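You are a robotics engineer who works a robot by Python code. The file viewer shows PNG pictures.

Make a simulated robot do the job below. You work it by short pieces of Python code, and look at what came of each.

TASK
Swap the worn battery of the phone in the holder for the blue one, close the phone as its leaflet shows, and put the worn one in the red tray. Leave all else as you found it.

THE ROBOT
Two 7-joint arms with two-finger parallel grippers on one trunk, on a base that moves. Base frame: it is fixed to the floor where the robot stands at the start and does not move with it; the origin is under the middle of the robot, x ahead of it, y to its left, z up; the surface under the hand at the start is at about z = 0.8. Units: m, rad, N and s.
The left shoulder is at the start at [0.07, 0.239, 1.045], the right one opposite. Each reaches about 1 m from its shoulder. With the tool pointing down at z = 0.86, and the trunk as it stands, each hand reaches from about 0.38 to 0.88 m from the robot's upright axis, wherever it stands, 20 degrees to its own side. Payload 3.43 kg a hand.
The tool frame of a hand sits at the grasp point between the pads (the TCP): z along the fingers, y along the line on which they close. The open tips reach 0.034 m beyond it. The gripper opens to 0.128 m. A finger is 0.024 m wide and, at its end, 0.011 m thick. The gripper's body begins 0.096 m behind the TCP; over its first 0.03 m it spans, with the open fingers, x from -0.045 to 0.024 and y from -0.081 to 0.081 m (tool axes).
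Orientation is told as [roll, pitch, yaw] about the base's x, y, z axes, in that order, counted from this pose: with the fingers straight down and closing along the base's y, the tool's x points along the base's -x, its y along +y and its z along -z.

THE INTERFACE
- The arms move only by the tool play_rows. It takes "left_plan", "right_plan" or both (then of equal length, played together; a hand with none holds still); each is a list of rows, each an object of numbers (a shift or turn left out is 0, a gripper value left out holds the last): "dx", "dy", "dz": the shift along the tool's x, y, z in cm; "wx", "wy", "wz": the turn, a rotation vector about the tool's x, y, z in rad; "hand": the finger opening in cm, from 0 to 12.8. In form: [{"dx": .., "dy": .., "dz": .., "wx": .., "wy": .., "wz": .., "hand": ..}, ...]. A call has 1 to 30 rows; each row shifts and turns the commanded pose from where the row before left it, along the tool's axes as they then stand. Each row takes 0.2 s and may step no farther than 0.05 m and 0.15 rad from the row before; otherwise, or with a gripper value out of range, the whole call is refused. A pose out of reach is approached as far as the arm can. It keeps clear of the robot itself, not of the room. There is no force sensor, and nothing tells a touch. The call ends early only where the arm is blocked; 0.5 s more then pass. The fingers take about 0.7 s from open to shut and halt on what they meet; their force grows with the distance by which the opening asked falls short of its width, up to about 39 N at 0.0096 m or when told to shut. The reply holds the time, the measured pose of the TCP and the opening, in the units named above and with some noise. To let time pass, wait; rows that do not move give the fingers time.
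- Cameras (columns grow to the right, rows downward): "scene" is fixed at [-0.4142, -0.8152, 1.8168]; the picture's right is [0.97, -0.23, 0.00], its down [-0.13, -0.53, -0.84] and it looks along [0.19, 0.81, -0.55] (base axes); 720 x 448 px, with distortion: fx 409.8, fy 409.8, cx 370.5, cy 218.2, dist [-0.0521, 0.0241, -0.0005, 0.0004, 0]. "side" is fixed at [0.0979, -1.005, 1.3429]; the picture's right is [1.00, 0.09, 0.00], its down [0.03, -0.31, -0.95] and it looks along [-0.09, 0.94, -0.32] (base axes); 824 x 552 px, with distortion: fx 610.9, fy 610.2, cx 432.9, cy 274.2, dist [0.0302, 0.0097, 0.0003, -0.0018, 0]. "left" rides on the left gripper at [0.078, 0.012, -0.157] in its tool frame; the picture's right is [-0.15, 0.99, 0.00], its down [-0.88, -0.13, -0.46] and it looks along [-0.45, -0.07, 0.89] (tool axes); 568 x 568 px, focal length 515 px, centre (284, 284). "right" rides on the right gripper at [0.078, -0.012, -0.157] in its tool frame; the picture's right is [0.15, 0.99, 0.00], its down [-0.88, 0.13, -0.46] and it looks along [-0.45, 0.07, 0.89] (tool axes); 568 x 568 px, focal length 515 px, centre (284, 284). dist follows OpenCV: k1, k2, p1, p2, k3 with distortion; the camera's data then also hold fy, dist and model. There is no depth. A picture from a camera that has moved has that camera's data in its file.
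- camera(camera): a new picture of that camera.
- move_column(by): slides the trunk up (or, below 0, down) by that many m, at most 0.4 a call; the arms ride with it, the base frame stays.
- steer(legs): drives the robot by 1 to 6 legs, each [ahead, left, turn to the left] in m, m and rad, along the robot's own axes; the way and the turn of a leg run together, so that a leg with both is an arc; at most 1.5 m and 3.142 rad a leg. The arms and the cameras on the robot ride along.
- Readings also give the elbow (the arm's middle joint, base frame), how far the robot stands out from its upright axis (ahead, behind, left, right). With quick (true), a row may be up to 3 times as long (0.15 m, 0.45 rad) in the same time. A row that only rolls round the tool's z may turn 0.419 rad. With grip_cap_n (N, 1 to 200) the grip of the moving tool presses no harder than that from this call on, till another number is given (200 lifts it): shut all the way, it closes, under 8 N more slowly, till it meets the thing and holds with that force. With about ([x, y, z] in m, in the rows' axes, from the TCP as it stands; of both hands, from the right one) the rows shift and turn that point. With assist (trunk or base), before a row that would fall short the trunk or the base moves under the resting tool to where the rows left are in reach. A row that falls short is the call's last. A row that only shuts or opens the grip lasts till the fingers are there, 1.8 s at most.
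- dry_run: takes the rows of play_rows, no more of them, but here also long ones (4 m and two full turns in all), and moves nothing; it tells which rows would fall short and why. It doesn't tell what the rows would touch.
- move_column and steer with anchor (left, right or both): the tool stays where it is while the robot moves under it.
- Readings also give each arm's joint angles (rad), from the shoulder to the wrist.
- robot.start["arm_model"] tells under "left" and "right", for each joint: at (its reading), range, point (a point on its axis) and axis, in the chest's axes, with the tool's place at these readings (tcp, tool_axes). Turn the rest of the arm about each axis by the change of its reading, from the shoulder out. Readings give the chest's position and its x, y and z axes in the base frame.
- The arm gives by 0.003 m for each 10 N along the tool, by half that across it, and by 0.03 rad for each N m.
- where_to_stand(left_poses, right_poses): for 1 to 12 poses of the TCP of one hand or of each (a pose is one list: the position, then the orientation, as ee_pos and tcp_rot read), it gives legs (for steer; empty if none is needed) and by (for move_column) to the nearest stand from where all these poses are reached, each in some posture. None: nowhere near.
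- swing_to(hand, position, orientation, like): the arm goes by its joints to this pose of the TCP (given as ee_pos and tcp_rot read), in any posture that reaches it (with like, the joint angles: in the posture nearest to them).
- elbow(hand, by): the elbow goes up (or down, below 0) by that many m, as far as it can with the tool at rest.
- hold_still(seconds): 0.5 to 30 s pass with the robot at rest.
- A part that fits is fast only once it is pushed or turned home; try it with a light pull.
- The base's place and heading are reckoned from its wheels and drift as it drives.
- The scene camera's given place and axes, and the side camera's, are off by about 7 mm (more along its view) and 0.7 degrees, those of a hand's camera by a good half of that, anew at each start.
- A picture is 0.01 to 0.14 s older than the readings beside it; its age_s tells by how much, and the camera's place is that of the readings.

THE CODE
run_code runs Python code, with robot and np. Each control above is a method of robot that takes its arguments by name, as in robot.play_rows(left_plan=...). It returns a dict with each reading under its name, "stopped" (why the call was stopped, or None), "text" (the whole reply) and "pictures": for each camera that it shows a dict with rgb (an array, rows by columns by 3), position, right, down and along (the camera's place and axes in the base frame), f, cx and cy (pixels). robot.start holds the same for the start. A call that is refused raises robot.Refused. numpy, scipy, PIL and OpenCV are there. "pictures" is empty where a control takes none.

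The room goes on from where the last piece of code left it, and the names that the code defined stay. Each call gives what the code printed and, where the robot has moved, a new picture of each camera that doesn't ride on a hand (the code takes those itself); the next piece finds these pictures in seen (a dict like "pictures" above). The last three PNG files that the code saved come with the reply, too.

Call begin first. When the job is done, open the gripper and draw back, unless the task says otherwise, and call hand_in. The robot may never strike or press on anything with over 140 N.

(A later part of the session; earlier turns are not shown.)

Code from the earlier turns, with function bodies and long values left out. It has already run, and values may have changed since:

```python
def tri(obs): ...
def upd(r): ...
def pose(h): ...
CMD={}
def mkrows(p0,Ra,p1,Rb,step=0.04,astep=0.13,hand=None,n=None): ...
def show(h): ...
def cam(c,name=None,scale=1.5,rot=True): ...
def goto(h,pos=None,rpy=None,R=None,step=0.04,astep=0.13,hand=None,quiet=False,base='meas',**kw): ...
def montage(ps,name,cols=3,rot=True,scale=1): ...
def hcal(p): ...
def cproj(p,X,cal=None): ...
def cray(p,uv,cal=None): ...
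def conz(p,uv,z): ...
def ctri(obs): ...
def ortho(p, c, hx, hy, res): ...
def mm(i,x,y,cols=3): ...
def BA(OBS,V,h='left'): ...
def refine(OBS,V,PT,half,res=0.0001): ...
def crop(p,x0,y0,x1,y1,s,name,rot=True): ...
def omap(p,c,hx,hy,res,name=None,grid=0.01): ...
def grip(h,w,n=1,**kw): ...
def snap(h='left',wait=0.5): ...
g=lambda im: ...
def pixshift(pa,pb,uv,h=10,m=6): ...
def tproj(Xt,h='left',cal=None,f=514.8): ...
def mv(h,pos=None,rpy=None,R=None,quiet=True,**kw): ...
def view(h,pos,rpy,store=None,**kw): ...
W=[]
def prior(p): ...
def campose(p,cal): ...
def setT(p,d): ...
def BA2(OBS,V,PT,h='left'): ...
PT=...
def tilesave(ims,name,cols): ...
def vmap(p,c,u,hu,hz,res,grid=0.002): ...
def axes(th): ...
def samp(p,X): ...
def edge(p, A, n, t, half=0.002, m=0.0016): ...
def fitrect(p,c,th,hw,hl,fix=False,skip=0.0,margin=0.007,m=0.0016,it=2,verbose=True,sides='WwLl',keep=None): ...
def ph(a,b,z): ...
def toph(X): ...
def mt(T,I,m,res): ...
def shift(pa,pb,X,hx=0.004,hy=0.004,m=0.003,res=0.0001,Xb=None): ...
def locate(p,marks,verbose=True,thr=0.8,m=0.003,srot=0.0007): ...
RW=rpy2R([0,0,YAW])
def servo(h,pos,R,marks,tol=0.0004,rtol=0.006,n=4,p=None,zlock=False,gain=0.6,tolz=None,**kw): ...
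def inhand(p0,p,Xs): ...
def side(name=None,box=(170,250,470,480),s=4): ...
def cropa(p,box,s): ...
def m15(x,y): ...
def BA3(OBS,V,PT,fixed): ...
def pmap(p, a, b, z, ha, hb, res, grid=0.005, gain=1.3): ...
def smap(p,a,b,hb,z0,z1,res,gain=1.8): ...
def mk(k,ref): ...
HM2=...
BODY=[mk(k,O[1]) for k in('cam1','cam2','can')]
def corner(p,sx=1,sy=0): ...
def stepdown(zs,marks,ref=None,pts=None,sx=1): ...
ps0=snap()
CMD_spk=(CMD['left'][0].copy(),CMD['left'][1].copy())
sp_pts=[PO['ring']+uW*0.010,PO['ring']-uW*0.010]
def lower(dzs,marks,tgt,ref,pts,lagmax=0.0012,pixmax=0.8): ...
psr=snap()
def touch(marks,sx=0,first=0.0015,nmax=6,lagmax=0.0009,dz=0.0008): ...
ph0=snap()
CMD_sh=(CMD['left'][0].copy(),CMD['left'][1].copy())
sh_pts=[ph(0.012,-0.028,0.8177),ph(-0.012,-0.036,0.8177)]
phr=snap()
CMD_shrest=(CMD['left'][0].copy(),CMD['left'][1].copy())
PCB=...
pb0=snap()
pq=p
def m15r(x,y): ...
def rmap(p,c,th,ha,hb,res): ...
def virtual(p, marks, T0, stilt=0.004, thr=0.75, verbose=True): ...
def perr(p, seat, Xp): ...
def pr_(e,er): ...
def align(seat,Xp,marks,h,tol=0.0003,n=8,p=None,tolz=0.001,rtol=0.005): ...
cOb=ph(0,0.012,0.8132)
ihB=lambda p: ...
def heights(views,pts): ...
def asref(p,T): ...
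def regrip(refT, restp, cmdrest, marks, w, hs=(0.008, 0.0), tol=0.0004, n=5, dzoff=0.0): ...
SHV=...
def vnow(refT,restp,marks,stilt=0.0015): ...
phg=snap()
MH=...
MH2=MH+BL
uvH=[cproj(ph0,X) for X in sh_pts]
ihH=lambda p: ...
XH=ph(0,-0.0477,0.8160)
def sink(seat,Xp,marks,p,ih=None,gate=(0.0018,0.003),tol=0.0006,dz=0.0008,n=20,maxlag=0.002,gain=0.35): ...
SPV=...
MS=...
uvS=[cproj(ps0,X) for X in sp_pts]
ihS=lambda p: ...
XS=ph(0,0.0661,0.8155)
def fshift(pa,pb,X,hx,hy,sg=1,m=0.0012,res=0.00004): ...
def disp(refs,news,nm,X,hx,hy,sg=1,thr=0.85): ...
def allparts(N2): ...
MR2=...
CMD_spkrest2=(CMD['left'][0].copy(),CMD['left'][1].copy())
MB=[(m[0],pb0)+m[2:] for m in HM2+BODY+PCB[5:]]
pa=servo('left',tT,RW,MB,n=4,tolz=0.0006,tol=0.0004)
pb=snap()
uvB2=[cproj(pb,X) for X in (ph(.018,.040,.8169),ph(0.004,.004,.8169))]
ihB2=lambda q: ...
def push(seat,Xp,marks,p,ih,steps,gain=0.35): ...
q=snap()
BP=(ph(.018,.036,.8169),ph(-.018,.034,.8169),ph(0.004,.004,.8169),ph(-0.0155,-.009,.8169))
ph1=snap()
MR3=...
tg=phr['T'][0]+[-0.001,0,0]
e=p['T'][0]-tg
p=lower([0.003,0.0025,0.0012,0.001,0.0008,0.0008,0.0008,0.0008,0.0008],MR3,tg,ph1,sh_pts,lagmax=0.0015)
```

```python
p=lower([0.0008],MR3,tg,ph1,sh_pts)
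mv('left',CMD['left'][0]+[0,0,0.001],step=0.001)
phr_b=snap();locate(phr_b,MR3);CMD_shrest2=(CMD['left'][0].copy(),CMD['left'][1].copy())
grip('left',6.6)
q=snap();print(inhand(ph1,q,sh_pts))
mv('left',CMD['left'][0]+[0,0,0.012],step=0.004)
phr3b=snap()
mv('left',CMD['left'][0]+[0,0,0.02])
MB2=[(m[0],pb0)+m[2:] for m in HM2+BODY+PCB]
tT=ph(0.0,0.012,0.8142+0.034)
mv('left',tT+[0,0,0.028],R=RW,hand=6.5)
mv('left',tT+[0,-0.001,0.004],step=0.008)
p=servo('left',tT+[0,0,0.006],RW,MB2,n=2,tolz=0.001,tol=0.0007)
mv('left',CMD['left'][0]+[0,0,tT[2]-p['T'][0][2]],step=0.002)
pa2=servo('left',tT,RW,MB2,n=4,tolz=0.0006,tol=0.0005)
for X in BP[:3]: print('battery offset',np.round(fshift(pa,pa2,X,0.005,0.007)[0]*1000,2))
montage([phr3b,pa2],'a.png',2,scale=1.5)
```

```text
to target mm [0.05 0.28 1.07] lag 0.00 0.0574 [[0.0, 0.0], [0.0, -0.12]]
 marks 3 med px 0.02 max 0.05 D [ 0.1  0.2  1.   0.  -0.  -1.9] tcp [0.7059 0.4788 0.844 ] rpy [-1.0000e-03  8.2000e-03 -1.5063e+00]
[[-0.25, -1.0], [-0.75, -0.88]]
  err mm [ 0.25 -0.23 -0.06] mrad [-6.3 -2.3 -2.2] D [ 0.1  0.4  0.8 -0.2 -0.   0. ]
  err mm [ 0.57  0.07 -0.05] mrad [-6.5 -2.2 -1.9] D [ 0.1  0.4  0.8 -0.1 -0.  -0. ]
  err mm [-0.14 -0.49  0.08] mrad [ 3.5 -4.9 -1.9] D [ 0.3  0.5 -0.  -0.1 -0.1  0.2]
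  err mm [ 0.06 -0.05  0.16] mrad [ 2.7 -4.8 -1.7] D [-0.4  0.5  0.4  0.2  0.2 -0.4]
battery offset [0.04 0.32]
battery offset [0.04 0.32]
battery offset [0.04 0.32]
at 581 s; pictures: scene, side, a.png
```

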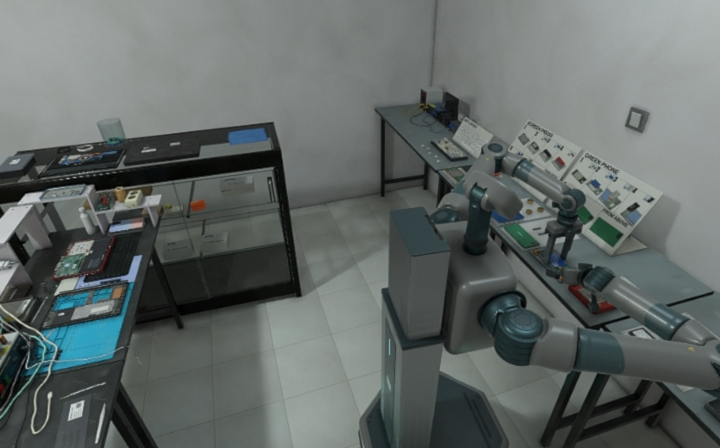

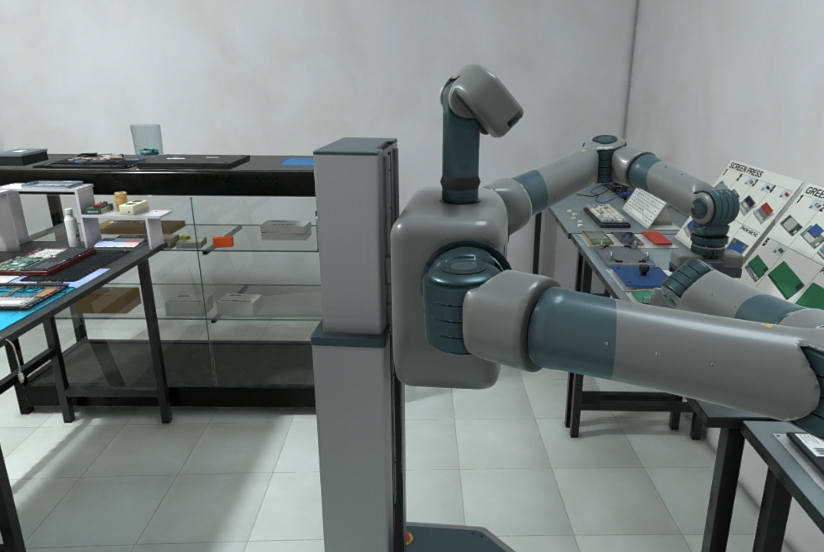

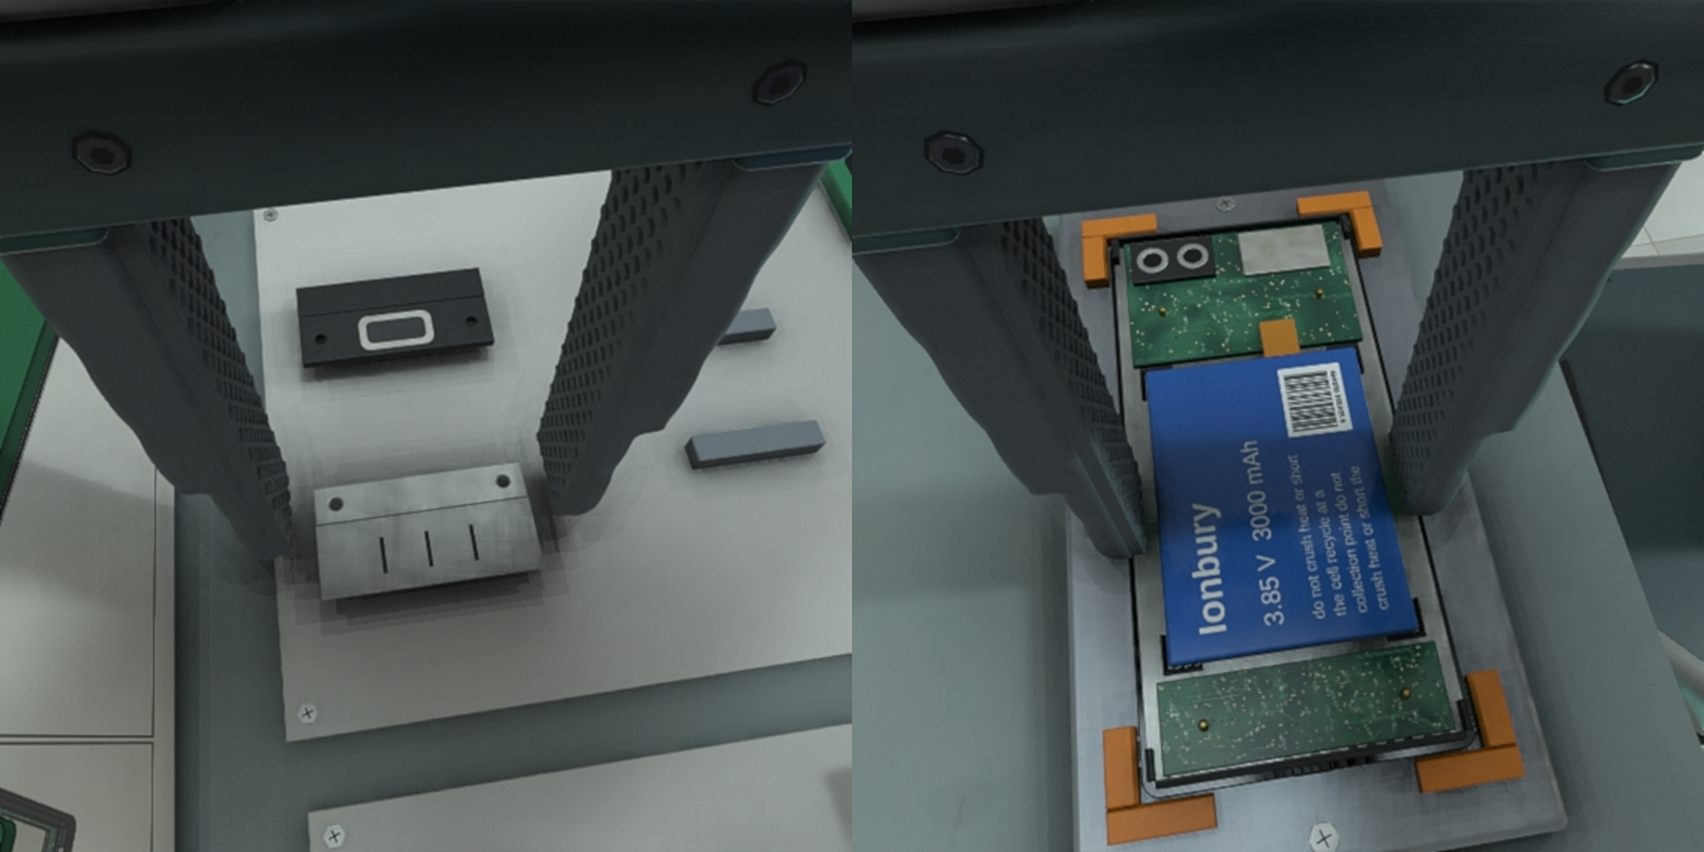

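```python
BV=[('b%d'%i,pa,ph(a,b,0.81693),ha,hb) for i,(a,b,ha,hb) in enumerate([(0.018,0.040,0.005,0.007),(0.018,0.022,0.005,0.007),(0.004,0.040,0.003,0.007),(-0.015,0.038,0.007,0.007),(-0.0155,-0.009,0.0105,0.008),(0.004,0.006,0.004,0.008),(-0.015,0.016,0.007,0.007)])]
grip('left',0,grip_cap_n=15)
pbg=snap();locate(pbg,MB2,verbose=False)
seatB2=virtual(pbg,BV,(pbg['T'][0]+[0,0,0.00018],pbg['T'][1]),stilt=0.001);print(corner(pbg,0),pbg['w'])
mv('left',CMD['left'][0]+[0,0,0.003],step=0.001)
mv('left',CMD['left'][0]+[0,0,0.009],step=0.003)
ihB3=lambda q:[pixshift(pbg,q,uv)[0].tolist() for uv in uvB2]
p=snap();locate(p,MB2,verbose=False);print(ihB3(p))
p=align(seatB2,cOb,MB2,0.0035,p=p,tol=0.0004,rtol=0.006,n=6)
p=sink(seatB2,cOb,MB2,p,ihB3,gate=(0.0012,0.003),tol=0.00045)
```

```text
in hand: marks 7 med px 0.02 max 0.13 shift [-0.    0.05 -0.    0.02  0.13 -0.1 ]
[-1.1000e-01  1.1760e+01  8.1408e+02] 0.0584
[[0.0, 0.0], [0.0, 0.0]]
  a,b,z mm [ 0.15  0.1  12.39] about a,b,z mrad [ 0.6 -4.8 -0.1]
  a,b,z mm [-0.04  0.83  3.36] about a,b,z mrad [-0.7 -4.7  0.4]
  a,b,z mm [-0.33  0.6   3.17] about a,b,z mrad [0.8 4.  0.2]
  a,b,z mm [-0.34  0.6   3.14] about a,b,z mrad [0.6 4.  0.2]
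  a,b,z mm [0.36 0.03 2.96] about a,b,z mrad [1.  3.9 0.1]
  a,b,z mm [ 0.54 -0.48  2.69] about a,b,z mrad [0.8 5.  0.2]
      lag 0.53 0.0584 [[0.0, 0.0], [0.0, 0.0]]
  a,b,z mm [ 0.34 -0.79  2.44] about a,b,z mrad [ 0.9  4.8 -0. ]
      lag 0.28 0.0584 [[0.0, 0.0], [0.0, 0.0]]
  a,b,z mm [ 0.38 -0.75  2.5 ] about a,b,z mrad [0.9 4.9 0.3]
      lag 0.34 0.0584 [[0.0, 0.0], [0.0, 0.0]]
  a,b,z mm [ 0.38 -0.03  2.29] about a,b,z mrad [1.3 4.4 0.1]
      lag 0.13 0.0584 [[0.0, 0.0], [0.0, 0.0]]
  a,b,z mm [ 0.08 -0.26  2.12] about a,b,z mrad [1.5 4.2 0. ]
      lag 0.76 0.0584 [[0.0, 0.0], [0.0, 0.0]]
  a,b,z mm [-0.23 -0.44  0.84] about a,b,z mrad [1.4 5.3 0.4]
      lag 0.28 0.0584 [[0.0, 0.0], [0.0, 0.0]]
  a,b,z mm [-0.25  0.27  0.62] about a,b,z mrad [1.2 5.6 0.1]
      lag 0.85 0.0584 [[0.0, 0.0], [0.0, 0.0]]
  a,b,z mm [ 0.04 -0.05 -0.17] about a,b,z mrad [0.5 1.3 0.4]
      lag 0.87 0.0584 [[-0.125, 0.0], [-0.125, 0.0]]
down
at 596 s; pictures: scene, side
```

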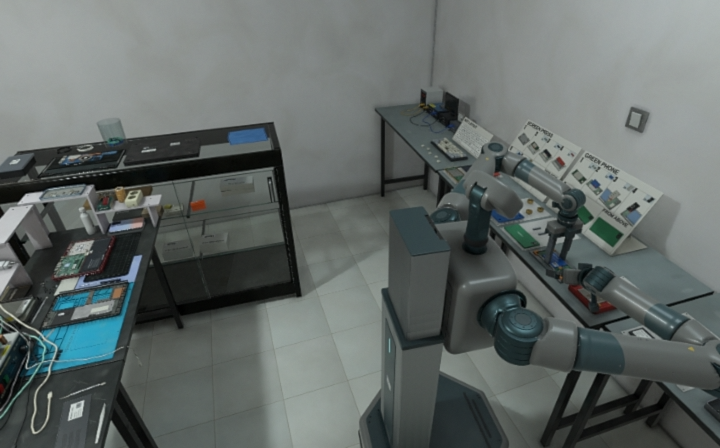

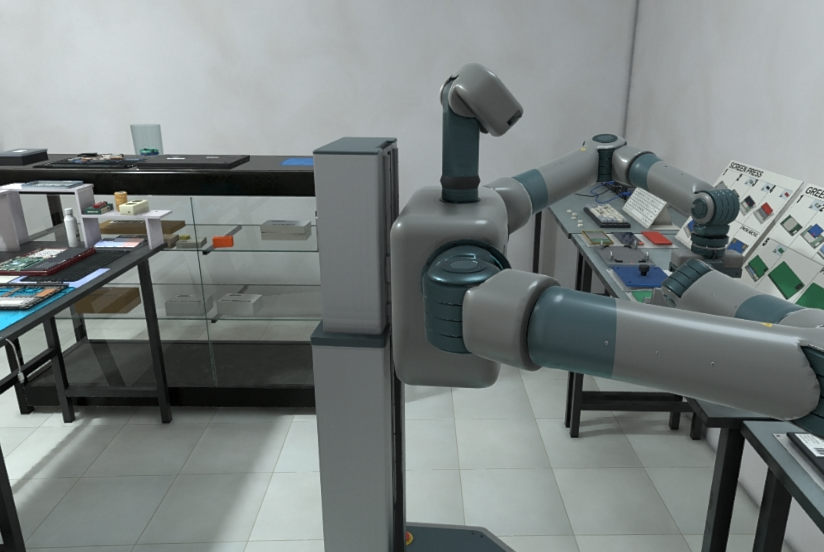

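```python
def boff(q):
    print('battery offset',[np.round(fshift(pa,q,X,0.005,0.007)[0]*1000,2).tolist() for X in BP[:3]])
boff(p)
p=push(seatB2,cOb,MB2,p,ihB3,[0.0008,0.0008,0.0008],gain=0.0);boff(p)
p=push(seatB2,cOb,MB2,p,ihB3,[-0.0022],gain=0.0);boff(p)
grip('left',6.5)
q=snap();locate(q,MB2,verbose=False);boff(q)
```

```text
battery offset [[-0.0, -0.0], [-0.0, -0.0], [-0.0, -0.0]]
  a,b,z mm [ 0.02 -0.06 -0.18] about a,b,z mrad [1.  1.  0.2]
      true-cmd [-0.21  1.4   2.66] 0.0584 [[-0.125, 0.0], [0.0, 0.0]]
  a,b,z mm [ 0.02 -0.05 -0.17] about a,b,z mrad [0.9 0.9 0.4]
      true-cmd [-0.22  1.41  3.47] 0.0584 [[0.0, 0.0], [0.0, 0.0]]
  a,b,z mm [ 0.02 -0.05 -0.2 ] about a,b,z mrad [0.9 0.9 0.4]
      true-cmd [-0.22  1.41  4.24] 0.0584 [[0.0, 0.0], [0.0, 0.0]]
battery offset [[-0.04, -0.0], [-0.0, -0.0], [-0.0, -0.0]]
  a,b,z mm [ 0.   -0.05 -0.2 ] about a,b,z mrad [1.1 1.2 0.5]
      true-cmd [-0.23  1.41  2.04] 0.0584 [[0.0, 0.0], [0.0, 0.0]]
battery offset [[-0.04, -0.0], [-0.0, -0.0], [-0.0, -0.0]]
battery offset [[-0.0, -0.0], [-0.04, -0.0], [-0.0, -0.0]]
at 602 s; pictures: scene, side
```

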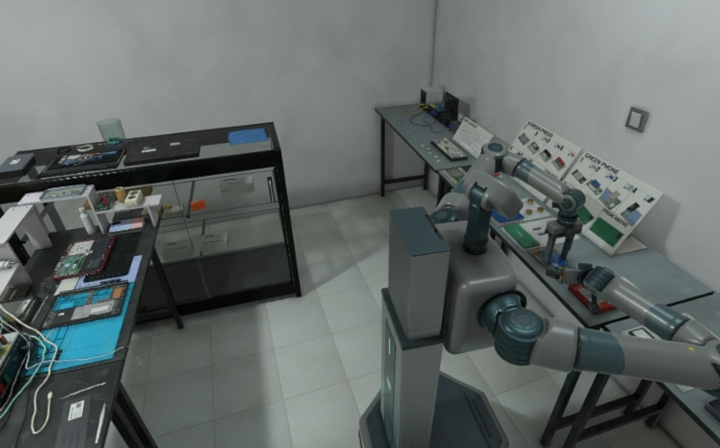

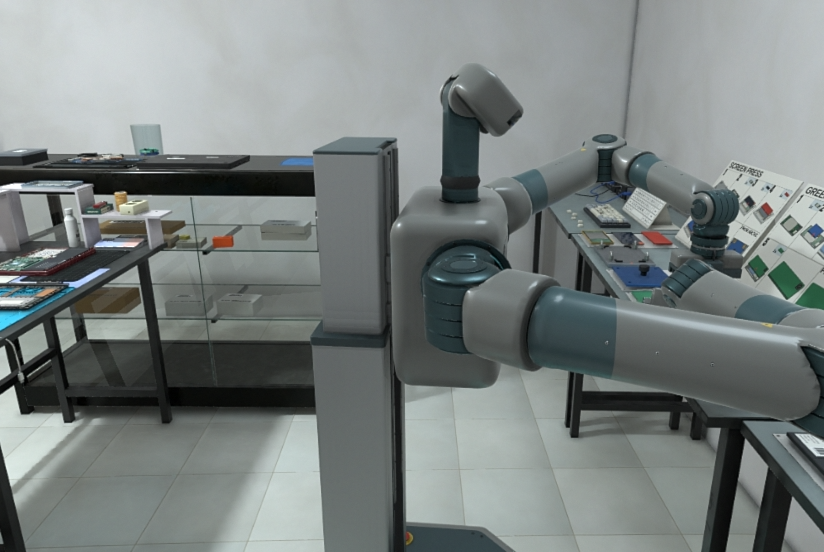

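```python
mv('left',CMD['left'][0]+[0,0,0.012],step=0.004)
q=snap();locate(q,MB2,verbose=False);boff(q)
mv('left',CMD['left'][0]+[0,0,0.015])
p=regrip(ph0['T'],phr_b,CMD_shrest2,SHV,6.6,dzoff=0.0005,tol=0.0005)
for attempt in range(3):
    grip('left',0,grip_cap_n=25)
    p,e=vnow(ph0['T'],phr_b,SHV);print(p['w'])
    if 0.0001<e[2]<0.0009 and abs(e[1])<0.0012: break
    grip('left',6.4)
    for i in range(4):
        p,e=vnow(ph0['T'],phr_b,SHV);e=e-[0,0,0.0005]
        if abs(e).max()<0.0004: break
        mv('left',CMD['left'][0]-0.5*e)
Tv0=p['Tv']
```

```text
battery offset [[-0.04, -0.0], [-0.04, -0.04], [-0.0, -0.0]]
  a,b,z mm [ 0.78  1.31 -1.78] about a,b,z mrad [-4.6 -2.1  2. ]
  a,b,z mm [ 0.41  0.54 -1.07] about a,b,z mrad [-4.6 -1.4  2.7]
  a,b,z mm [-0.04  0.16 -0.19] about a,b,z mrad [-4.5 -1.1  2.8]
  a,b,z mm [ 0.86  0.15 -0.78] about a,b,z mrad [-4.2 -1.5  4. ]
  a,b,z mm [ 0.46 -0.61 -0.24] about a,b,z mrad [-3.8 -0.4  2.3]
  a,b,z mm [ 0.32 -0.38  0.41] about a,b,z mrad [-3.8 -0.4  2.2]
  a,b,z mm [ 0.07 -0.2   0.19] about a,b,z mrad [-5.   2.1  4. ]
0.0574
at 616 s; pictures: scene, side
```

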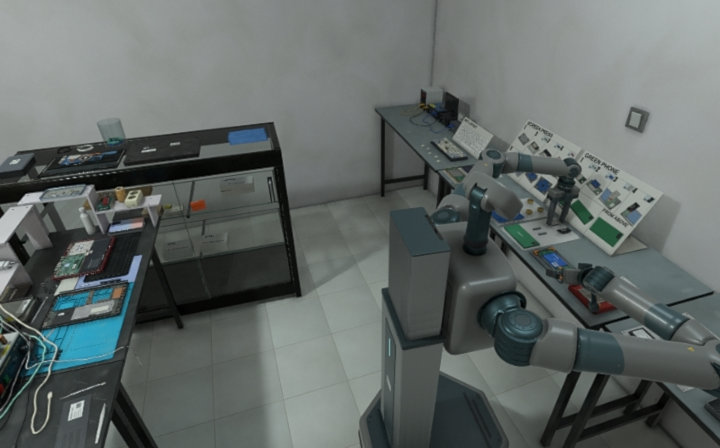

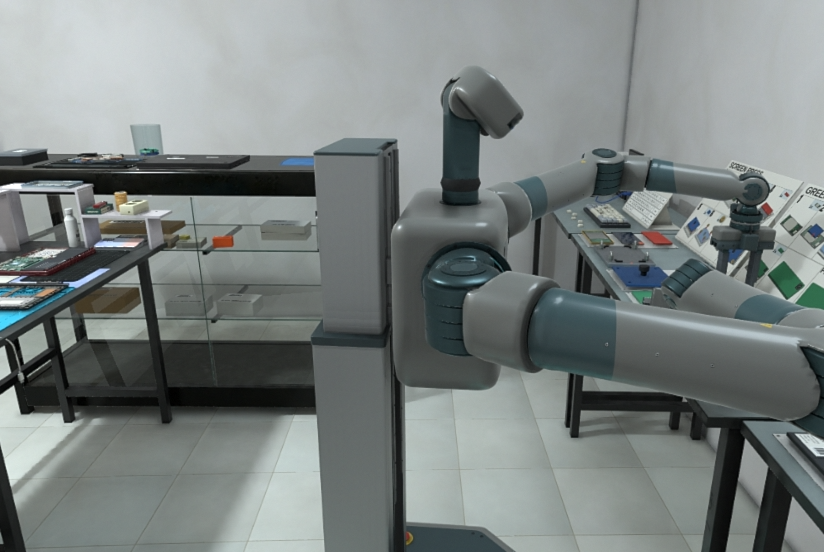

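```python
seatH=Tv0;phg2=p
ihH=lambda q:[pixshift(phg2,q,uv)[0].tolist() for uv in uvH]
mv('left',CMD['left'][0]+[0,0,0.006],step=0.002)
mv('left',np.r_[CMD['left'][0][:2],0.862],step=0.004)
p=snap();print(p['w'],ihH(p));assert p['w']>0.056
mv('left',CMD_sh[0]+[-0.001,-0.002,0.0135],R=CMD_sh[1],step=0.014)
p=snap();locate(p,MH2);print(p['w'],ihH(p));assert p['w']>0.056
p=align(seatH,XH,MH2,0.0035,p=p,tol=0.0004,rtol=0.007,n=6)
p=sink(seatH,XH,MH2,p,ihH,gate=(0.0006,0.003),tol=0.00035,n=24,dz=0.0007)
def hoff(q): print('plate offset',[np.round(fshift(ph0,q,ph(a,-0.0317,0.8177),0.003,0.007)[0]*1000,2).tolist() for a in (0.012,0,-0.012)])
hoff(p)
```

```text
0.0574 [[0.0, 0.0], [0.0, 0.0]]
 marks 11 med px 0.01 max 0.21 D [-0.5 -0.6  0.5 -0.1 -0.1  0.5] tcp [0.5472 0.1875 0.862 ] rpy [-0.0017  0.002  -1.5054]
0.0574 [[0.0, 0.0], [0.0, 0.25]]
  a,b,z mm [-1.75  2.83 12.25] about a,b,z mrad [ 6.4 -0.2 -1.4]
  a,b,z mm [ 0.2  -0.24  3.88] about a,b,z mrad [ 7.7 -0.9 -1.5]
  a,b,z mm [ 0.23 -0.2   3.89] about a,b,z mrad [ 7.8 -0.9 -1.1]
  a,b,z mm [-0.02 -0.62  3.89] about a,b,z mrad [-2.6  4.4 -1.6]
  a,b,z mm [-0.07 -0.06  3.84] about a,b,z mrad [-2.5  3.7 -1.2]
  a,b,z mm [-0.04 -0.02  3.91] about a,b,z mrad [-2.5  3.7 -1.3]
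      lag 0.77 0.0574 [[0.0, 0.125], [0.0, 0.25]]
  a,b,z mm [-0.39 -0.47  2.97] about a,b,z mrad [-1.4  4.3 -1.8]
      lag 0.54 0.0574 [[0.0, 0.125], [0.0, 0.25]]
  a,b,z mm [ 0.56 -0.26  2.9 ] about a,b,z mrad [-2.   3.2 -1.3]
      lag 0.47 0.0574 [[0.0, 0.125], [0.0, 0.25]]
  a,b,z mm [0.51 0.29 2.96] about a,b,z mrad [-1.1  3.5 -1.5]
      lag 0.53 0.0574 [[0.0, 0.125], [0.0, 0.25]]
  a,b,z mm [0.54 0.26 2.92] about a,b,z mrad [-1.8  3.7 -1.1]
      lag 0.49 0.0574 [[0.0, 0.125], [0.0, 0.25]]
  a,b,z mm [0.54 0.27 2.94] about a,b,z mrad [-1.8  3.8 -1.2]
      lag 0.50 0.0574 [[0.0, 0.125], [0.0, 0.25]]
  a,b,z mm [0.54 0.26 2.92] about a,b,z mrad [-1.8  3.7 -1.3]
      lag 0.49 0.0574 [[0.0, 0.125], [0.0, 0.25]]
  a,b,z mm [-0.71  0.15  3.04] about a,b,z mrad [-0.6  4.8 -1.4]
      lag 0.61 0.0574 [[0.0, 0.125], [0.0, 0.25]]
  a,b,z mm [-0.09 -0.64  1.91] about a,b,z mrad [-0.4  3.5 -1.7]
      lag 0.18 0.0574 [[0.0, 0.125], [0.0, 0.25]]
  a,b,z mm [-0.04 -0.54  2.04] about a,b,z mrad [-0.8  3.4 -1.7]
      lag 0.31 0.0574 [[0.0, 0.125], [0.0, 0.25]]
  a,b,z mm [-0.07 -0.01  2.01] about a,b,z mrad [-1.2  3.2 -1.5]
      lag 0.28 0.0574 [[0.0, 0.125], [0.0, 0.25]]
  a,b,z mm [-0.07 -0.03  2.04] about a,b,z mrad [-1.2  3.1 -1.5]
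      lag 1.01 0.0574 [[0.0, 0.125], [0.0, 0.25]]
  a,b,z mm [0.23 0.12 1.03] about a,b,z mrad [-2.2  5.2 -1.3]
      lag 0.70 0.0574 [[0.0, 0.125], [0.0, 0.375]]
  a,b,z mm [ 0.06 -0.53 -0.09] about a,b,z mrad [-0.9  3.7 -1.5]
      lag 0.28 0.0574 [[0.0, 0.125], [0.0, 0.25]]
down
plate offset [[0.04, -0.48], [0.04, -0.48], [0.08, -0.48]]
at 641 s; pictures: scene, side
```

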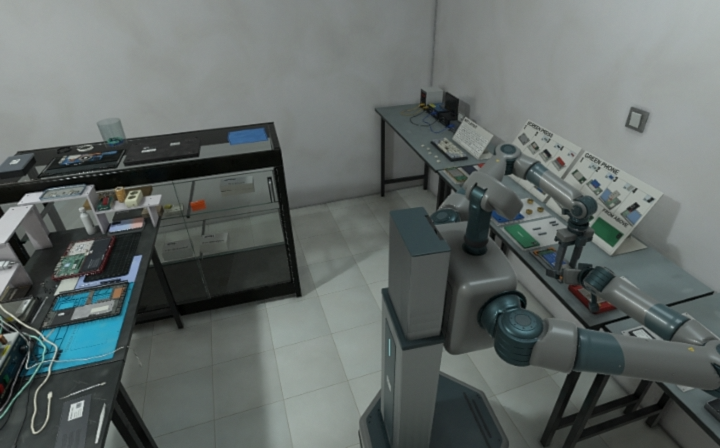

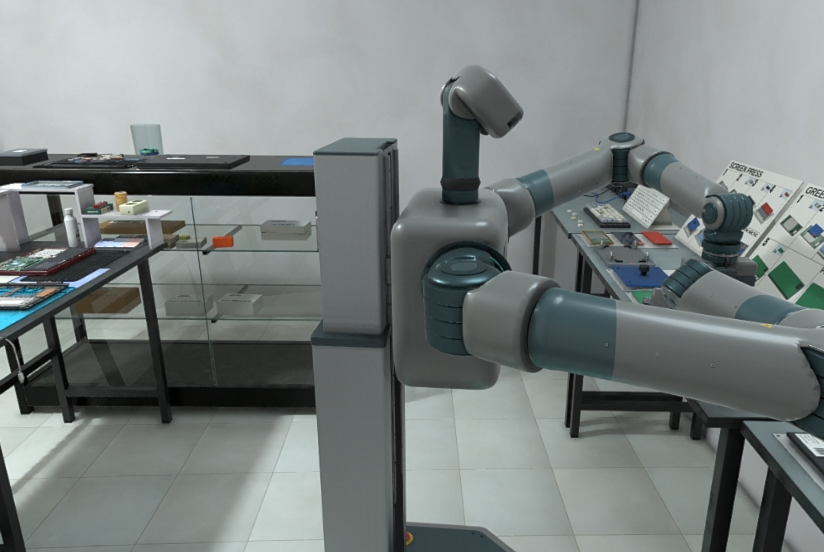

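```python
for dz in (0.0003,0.0005,0.0007,0.0008,0.0008):
    p=push(seatH,XH,MH2,p,ihH,[dz],gain=0.5);hoff(p)
```

```text
a,b,z mm [0.03 0.3  0.02] about a,b,z mrad [-1.8  3.2 -2. ]
      true-cmd [1.1  2.38 1.1 ] 0.0574 [[0.0, 0.125], [0.0, 0.25]]
plate offset [[0.04, 0.28], [0.04, 0.28], [0.04, 0.32]]
  a,b,z mm [0.01 0.33 0.05] about a,b,z mrad [-1.9  3.3 -2.2]
      true-cmd [1.09 2.56 1.63] 0.0574 [[0.0, 0.125], [0.0, 0.25]]
plate offset [[-0.0, 0.28], [-0.0, 0.32], [0.04, 0.36]]
  a,b,z mm [-0.05 -0.09 -0.24] about a,b,z mrad [ 2.2  1.4 -1.2]
      true-cmd [0.99 2.16 2.06] 0.0574 [[0.0, 0.0], [0.0, 0.25]]
plate offset [[-0.04, -0.04], [-0.04, -0.04], [-0.04, -0.04]]
  a,b,z mm [-0.04 -0.11 -0.25] about a,b,z mrad [ 1.4  0.6 -1.4]
      true-cmd [0.98 2.16 2.84] 0.0574 [[0.0, 0.0], [0.0, 0.375]]
plate offset [[-0.04, -0.04], [-0.04, -0.04], [-0.04, -0.04]]
  a,b,z mm [-0.03 -0.11 -0.34] about a,b,z mrad [ 0.8 -1.9 -1.3]
      true-cmd [0.9  2.18 3.55] 0.0574 [[0.125, 0.125], [0.0, 0.375]]
plate offset [[-0.04, -0.04], [-0.04, -0.04], [-0.0, -0.04]]
at 645 s; pictures: scene, side
```

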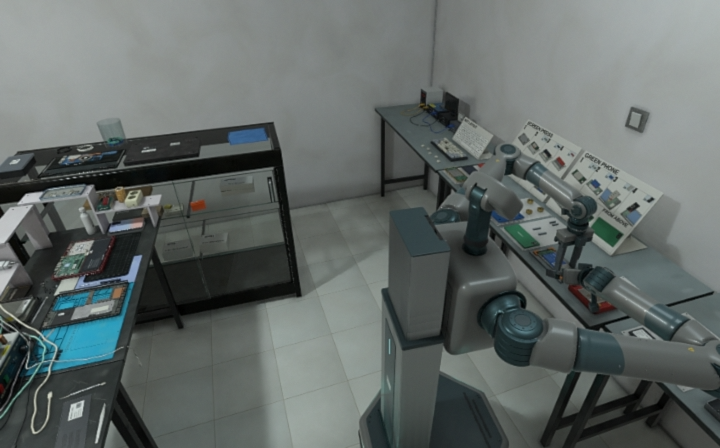

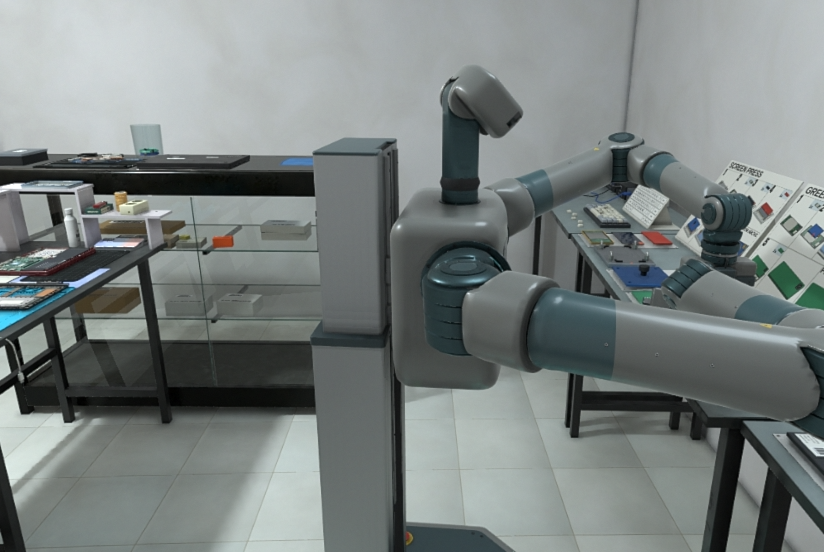

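```python
p=push(seatH,XH,MH2,p,ihH,[-0.0016],gain=0.0);hoff(p)
grip('left',6.4)
q=snap();locate(q,MH2,verbose=False);hoff(q)
mv('left',CMD['left'][0]+[0,0,0.009],step=0.003)
q=snap();locate(q,MH2,verbose=False);hoff(q);qH=q
mv('left',CMD['left'][0]+[0,0,0.022])
p=regrip(ps0['T'],psr,CMD_spkrest2,SPV,6.6,dzoff=0.0004,tol=0.0005)
for attempt in range(3):
    grip('left',0,grip_cap_n=25)
    p,e=vnow(ps0['T'],psr,SPV);print(p['w'])
    if 0.0001<e[2]<0.001 and abs(e[1])<0.001: break
    grip('left',6.4)
    for i in range(4):
        p,e=vnow(ps0['T'],psr,SPV);e=e-[0,0,0.0005]
        if abs(e).max()<0.0004: break
        mv('left',CMD['left'][0]-0.5*e)
montage([qH,p],'a.png',2,scale=1.5)
```

```text
a,b,z mm [-0.04 -0.13 -0.36] about a,b,z mrad [ 0.8 -1.8 -1.2]
      true-cmd [0.89 2.16 1.93] 0.0574 [[0.125, 0.25], [0.0, 0.375]]
plate offset [[-0.04, -0.08], [-0.04, -0.08], [-0.04, -0.04]]
plate offset [[-0.04, -0.04], [-0.0, -0.12], [-0.0, -0.12]]
plate offset [[-0.04, -0.08], [-0.0, -0.08], [-0.0, -0.08]]
  a,b,z mm [ 0.11  1.15 -1.32] about a,b,z mrad [3.9 6.3 1.6]
  a,b,z mm [ 0.62  0.26 -0.54] about a,b,z mrad [2.5 5.6 1.5]
  a,b,z mm [-0.87 -0.28  0.8 ] about a,b,z mrad [3.3 7.3 1. ]
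  a,b,z mm [-0.33 -0.25  0.4 ] about a,b,z mrad [-1.4 -1.3  3.5]
  a,b,z mm [-0.04 -0.5  -0.17] about a,b,z mrad [ 6.5  0.2 -1.3]
0.0575
  a,b,z mm [-0.29 -0.29  0.91] about a,b,z mrad [5.1 0.9 0.3]
  a,b,z mm [-0.29 -0.2   1.  ] about a,b,z mrad [5.  0.9 1. ]
  a,b,z mm [ 0.56 -0.26  0.6 ] about a,b,z mrad [3.9 1.6 0.3]
  a,b,z mm [ 0.56 -0.3   0.54] about a,b,z mrad [4.  1.6 0.1]
  a,b,z mm [ 0.08 -0.21 -0.7 ] about a,b,z mrad [ 2.5  2.9 -6.1]
0.0576
  a,b,z mm [-0.   -0.31 -0.54] about a,b,z mrad [1.8 4.  1.2]
  a,b,z mm [-0.13  0.04  0.33] about a,b,z mrad [1.2 3.1 0.5]
  a,b,z mm [-0.01  0.26 -0.47] about a,b,z mrad [-4.   0.4 -5.4]
0.0573
  a,b,z mm [-0.24  0.73  0.32] about a,b,z mrad [ 1.6  0.5 -0.7]
  a,b,z mm [ 0.29 -0.38  0.65] about a,b,z mrad [-1.5  2.3 -1.5]
at 670 s; pictures: scene, side, a.png
```

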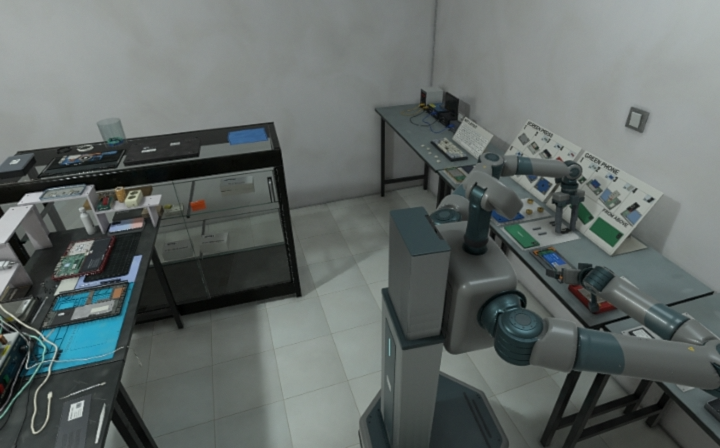

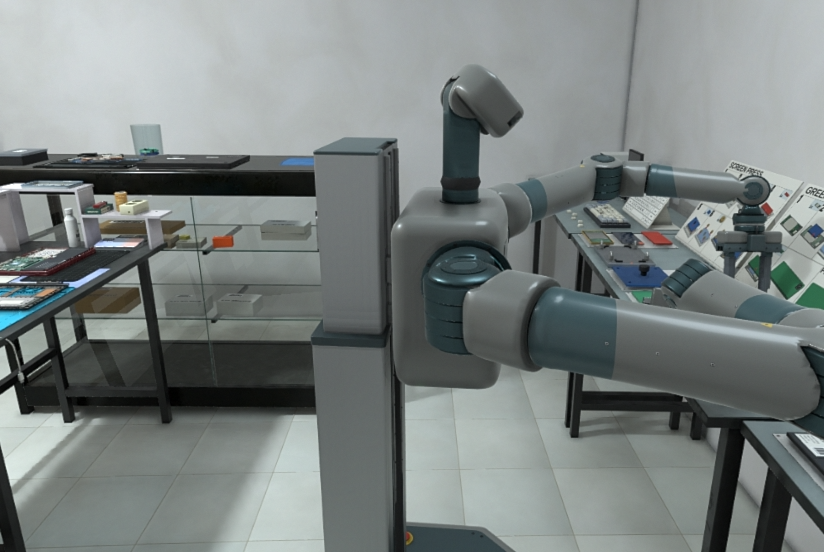

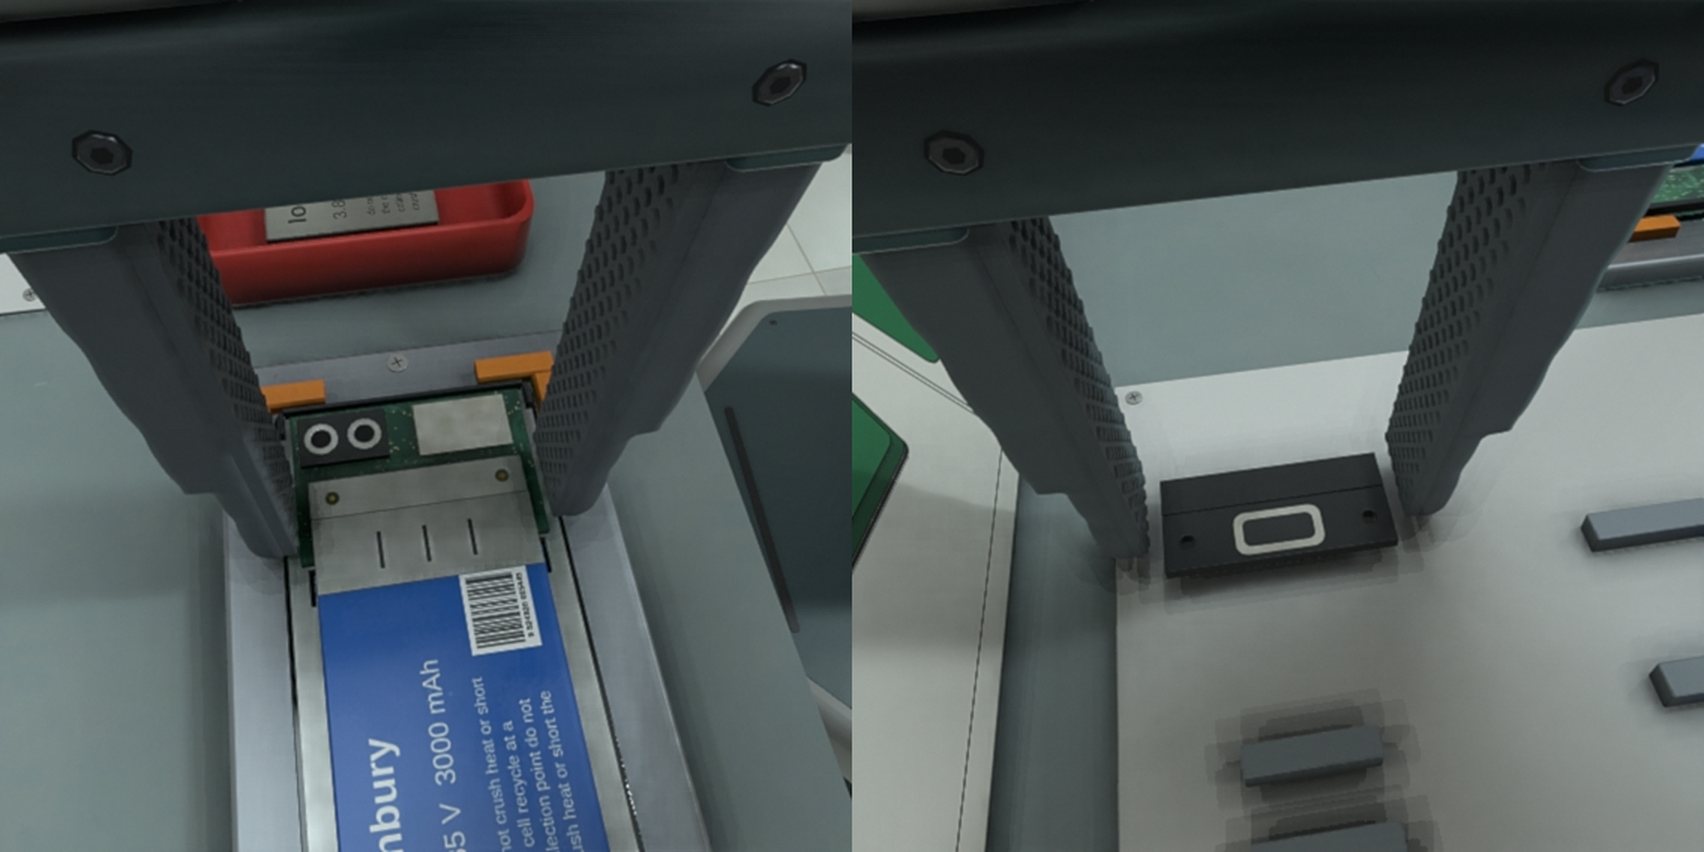

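```python
mv('left',CMD['left'][0]+[0,0.0002,0.0004])
p,e=vnow(ps0['T'],psr,SPV[:5]);locate(p,MR2)
grip('left',0,grip_cap_n=25)
p,e=vnow(ps0['T'],psr,SPV[:5]);locate(p,MR2);print(p['w'],'z vs first rest grip',(p['T'][0][2]-psr['T'][0][2])*1000,inhand(ps0,p,sp_pts))
```

```text
a,b,z mm [0.43 0.57 1.02] about a,b,z mrad [-1.2  1.1 -1. ]
 marks 2 med px 0.00 max 0.01 D [ 0.4 -0.7  0.1 -0.  -0.  -0. ] tcp [0.7089 0.4183 0.8461] rpy [ 0.0025 -0.2195 -1.5036]
  a,b,z mm [0.02 0.92 0.92] about a,b,z mrad [ 0.1  0.3 -0.6]
 marks 3 med px 0.00 max 0.01 D [-0.3 -0.7  0.1 -0.   0.  -0.2] tcp [0.7085 0.4176 0.8456] rpy [ 0.0035 -0.2183 -1.5045]
0.0574 z vs first rest grip 0.354539730318848 [[0.12, 0.62], [0.38, 0.62]]
at 673 s; pictures: scene, side
```

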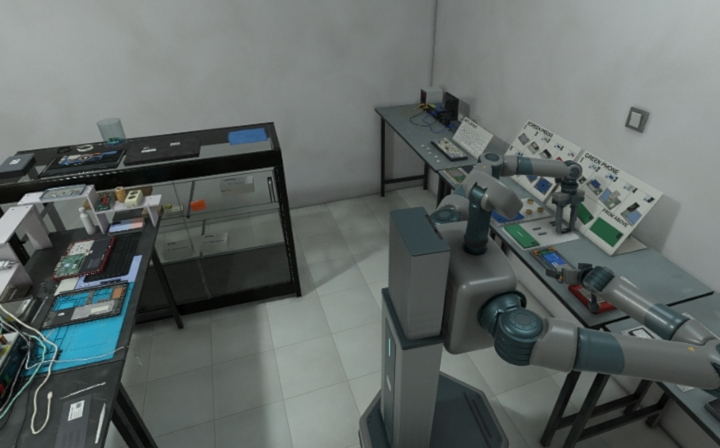

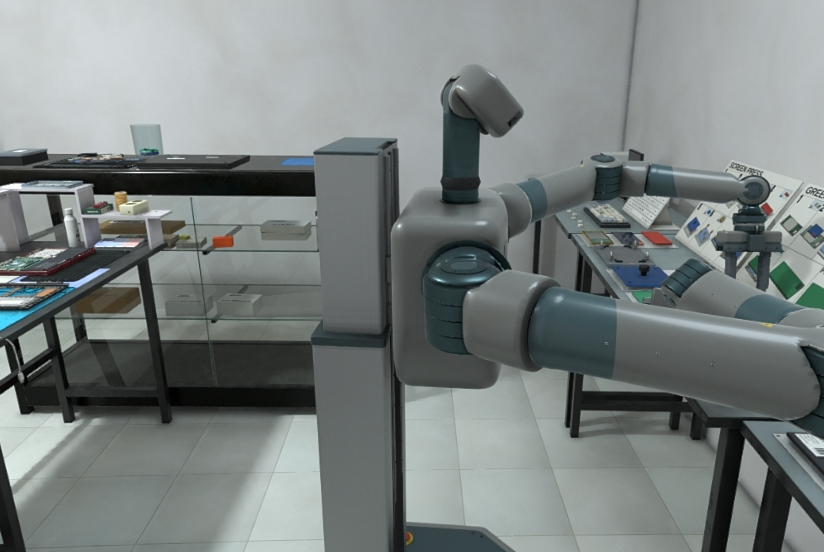

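```python
seatS=p['Tv']; psg=p; ihS=lambda q:[pixshift(psg,q,uv)[0].tolist() for uv in uvS]
r=mv('left',CMD['left'][0]+[0,0,0.007],step=0.002)
q=snap();print(q['w'],ihS(q))
from PIL import Image
Image.fromarray(np.hstack([psg['rgb'],q['rgb']])).save('a.png')
```

```text
0.0574 [[0.0, 0.0], [0.0, 0.0]]
at 674 s; pictures: scene, side, a.png
```

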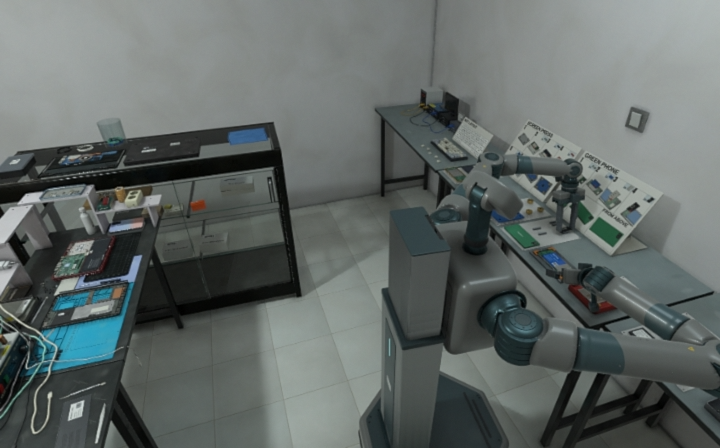

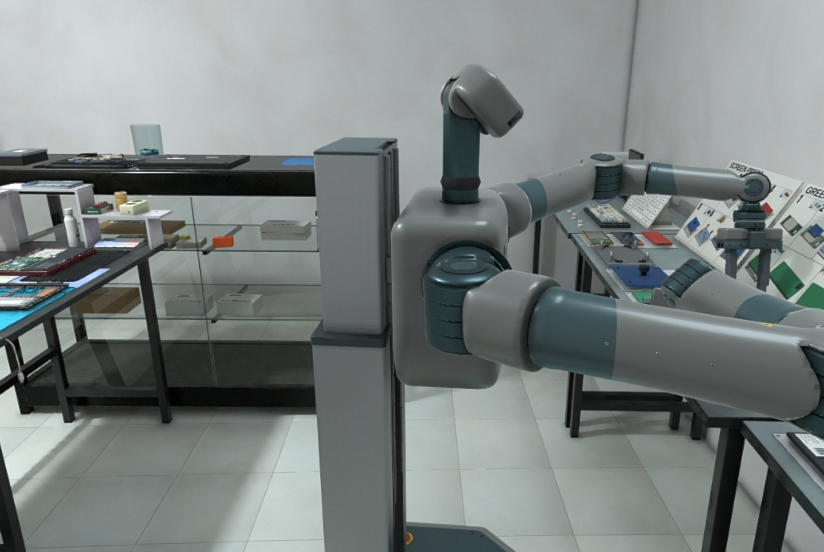

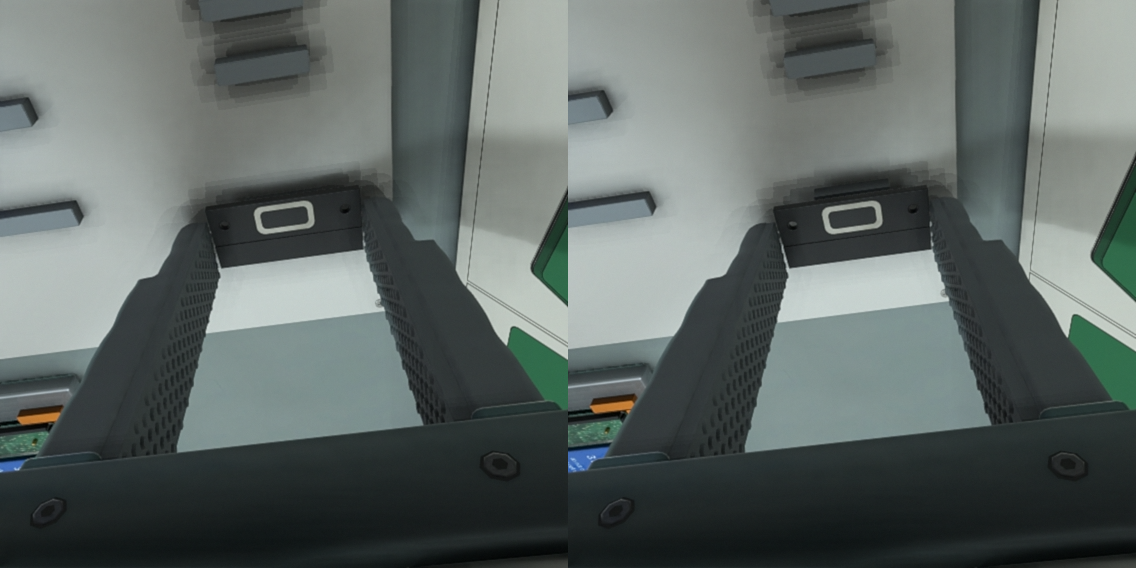

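```python
c=CMD['left'][0].copy();c[2]=0.863
mv('left',c,step=0.004)
mv('left',CMD_spk[0]+[-0.0005,-0.001,0.0135],R=CMD_spk[1],step=0.014)
p=snap();locate(p,MS);print(p['w'],ihS(p));pr_(*perr(p,seatS,XS))
Image.fromarray(np.hstack([ps0['rgb'],p['rgb']])).save('a.png')
cropa(side(),(185,300,455,475),4) if False else None
s=side('b.png',(150,250,480,490),3)
```

```text
marks 11 med px 0.04 max 0.29 D [ 1.1  0.1  0.3 -0.7 -0.2  0.5] tcp [0.5427 0.2915 0.8647] rpy [-0.0054 -0.2166 -1.5095]
0.0574 [[0.0, 0.0], [0.0, 0.0]]
  a,b,z mm [ 0.31 -0.54 13.19] about a,b,z mrad [ 5.4  2.  -2.6]
at 679 s; pictures: scene, side, a.png, b.png
```

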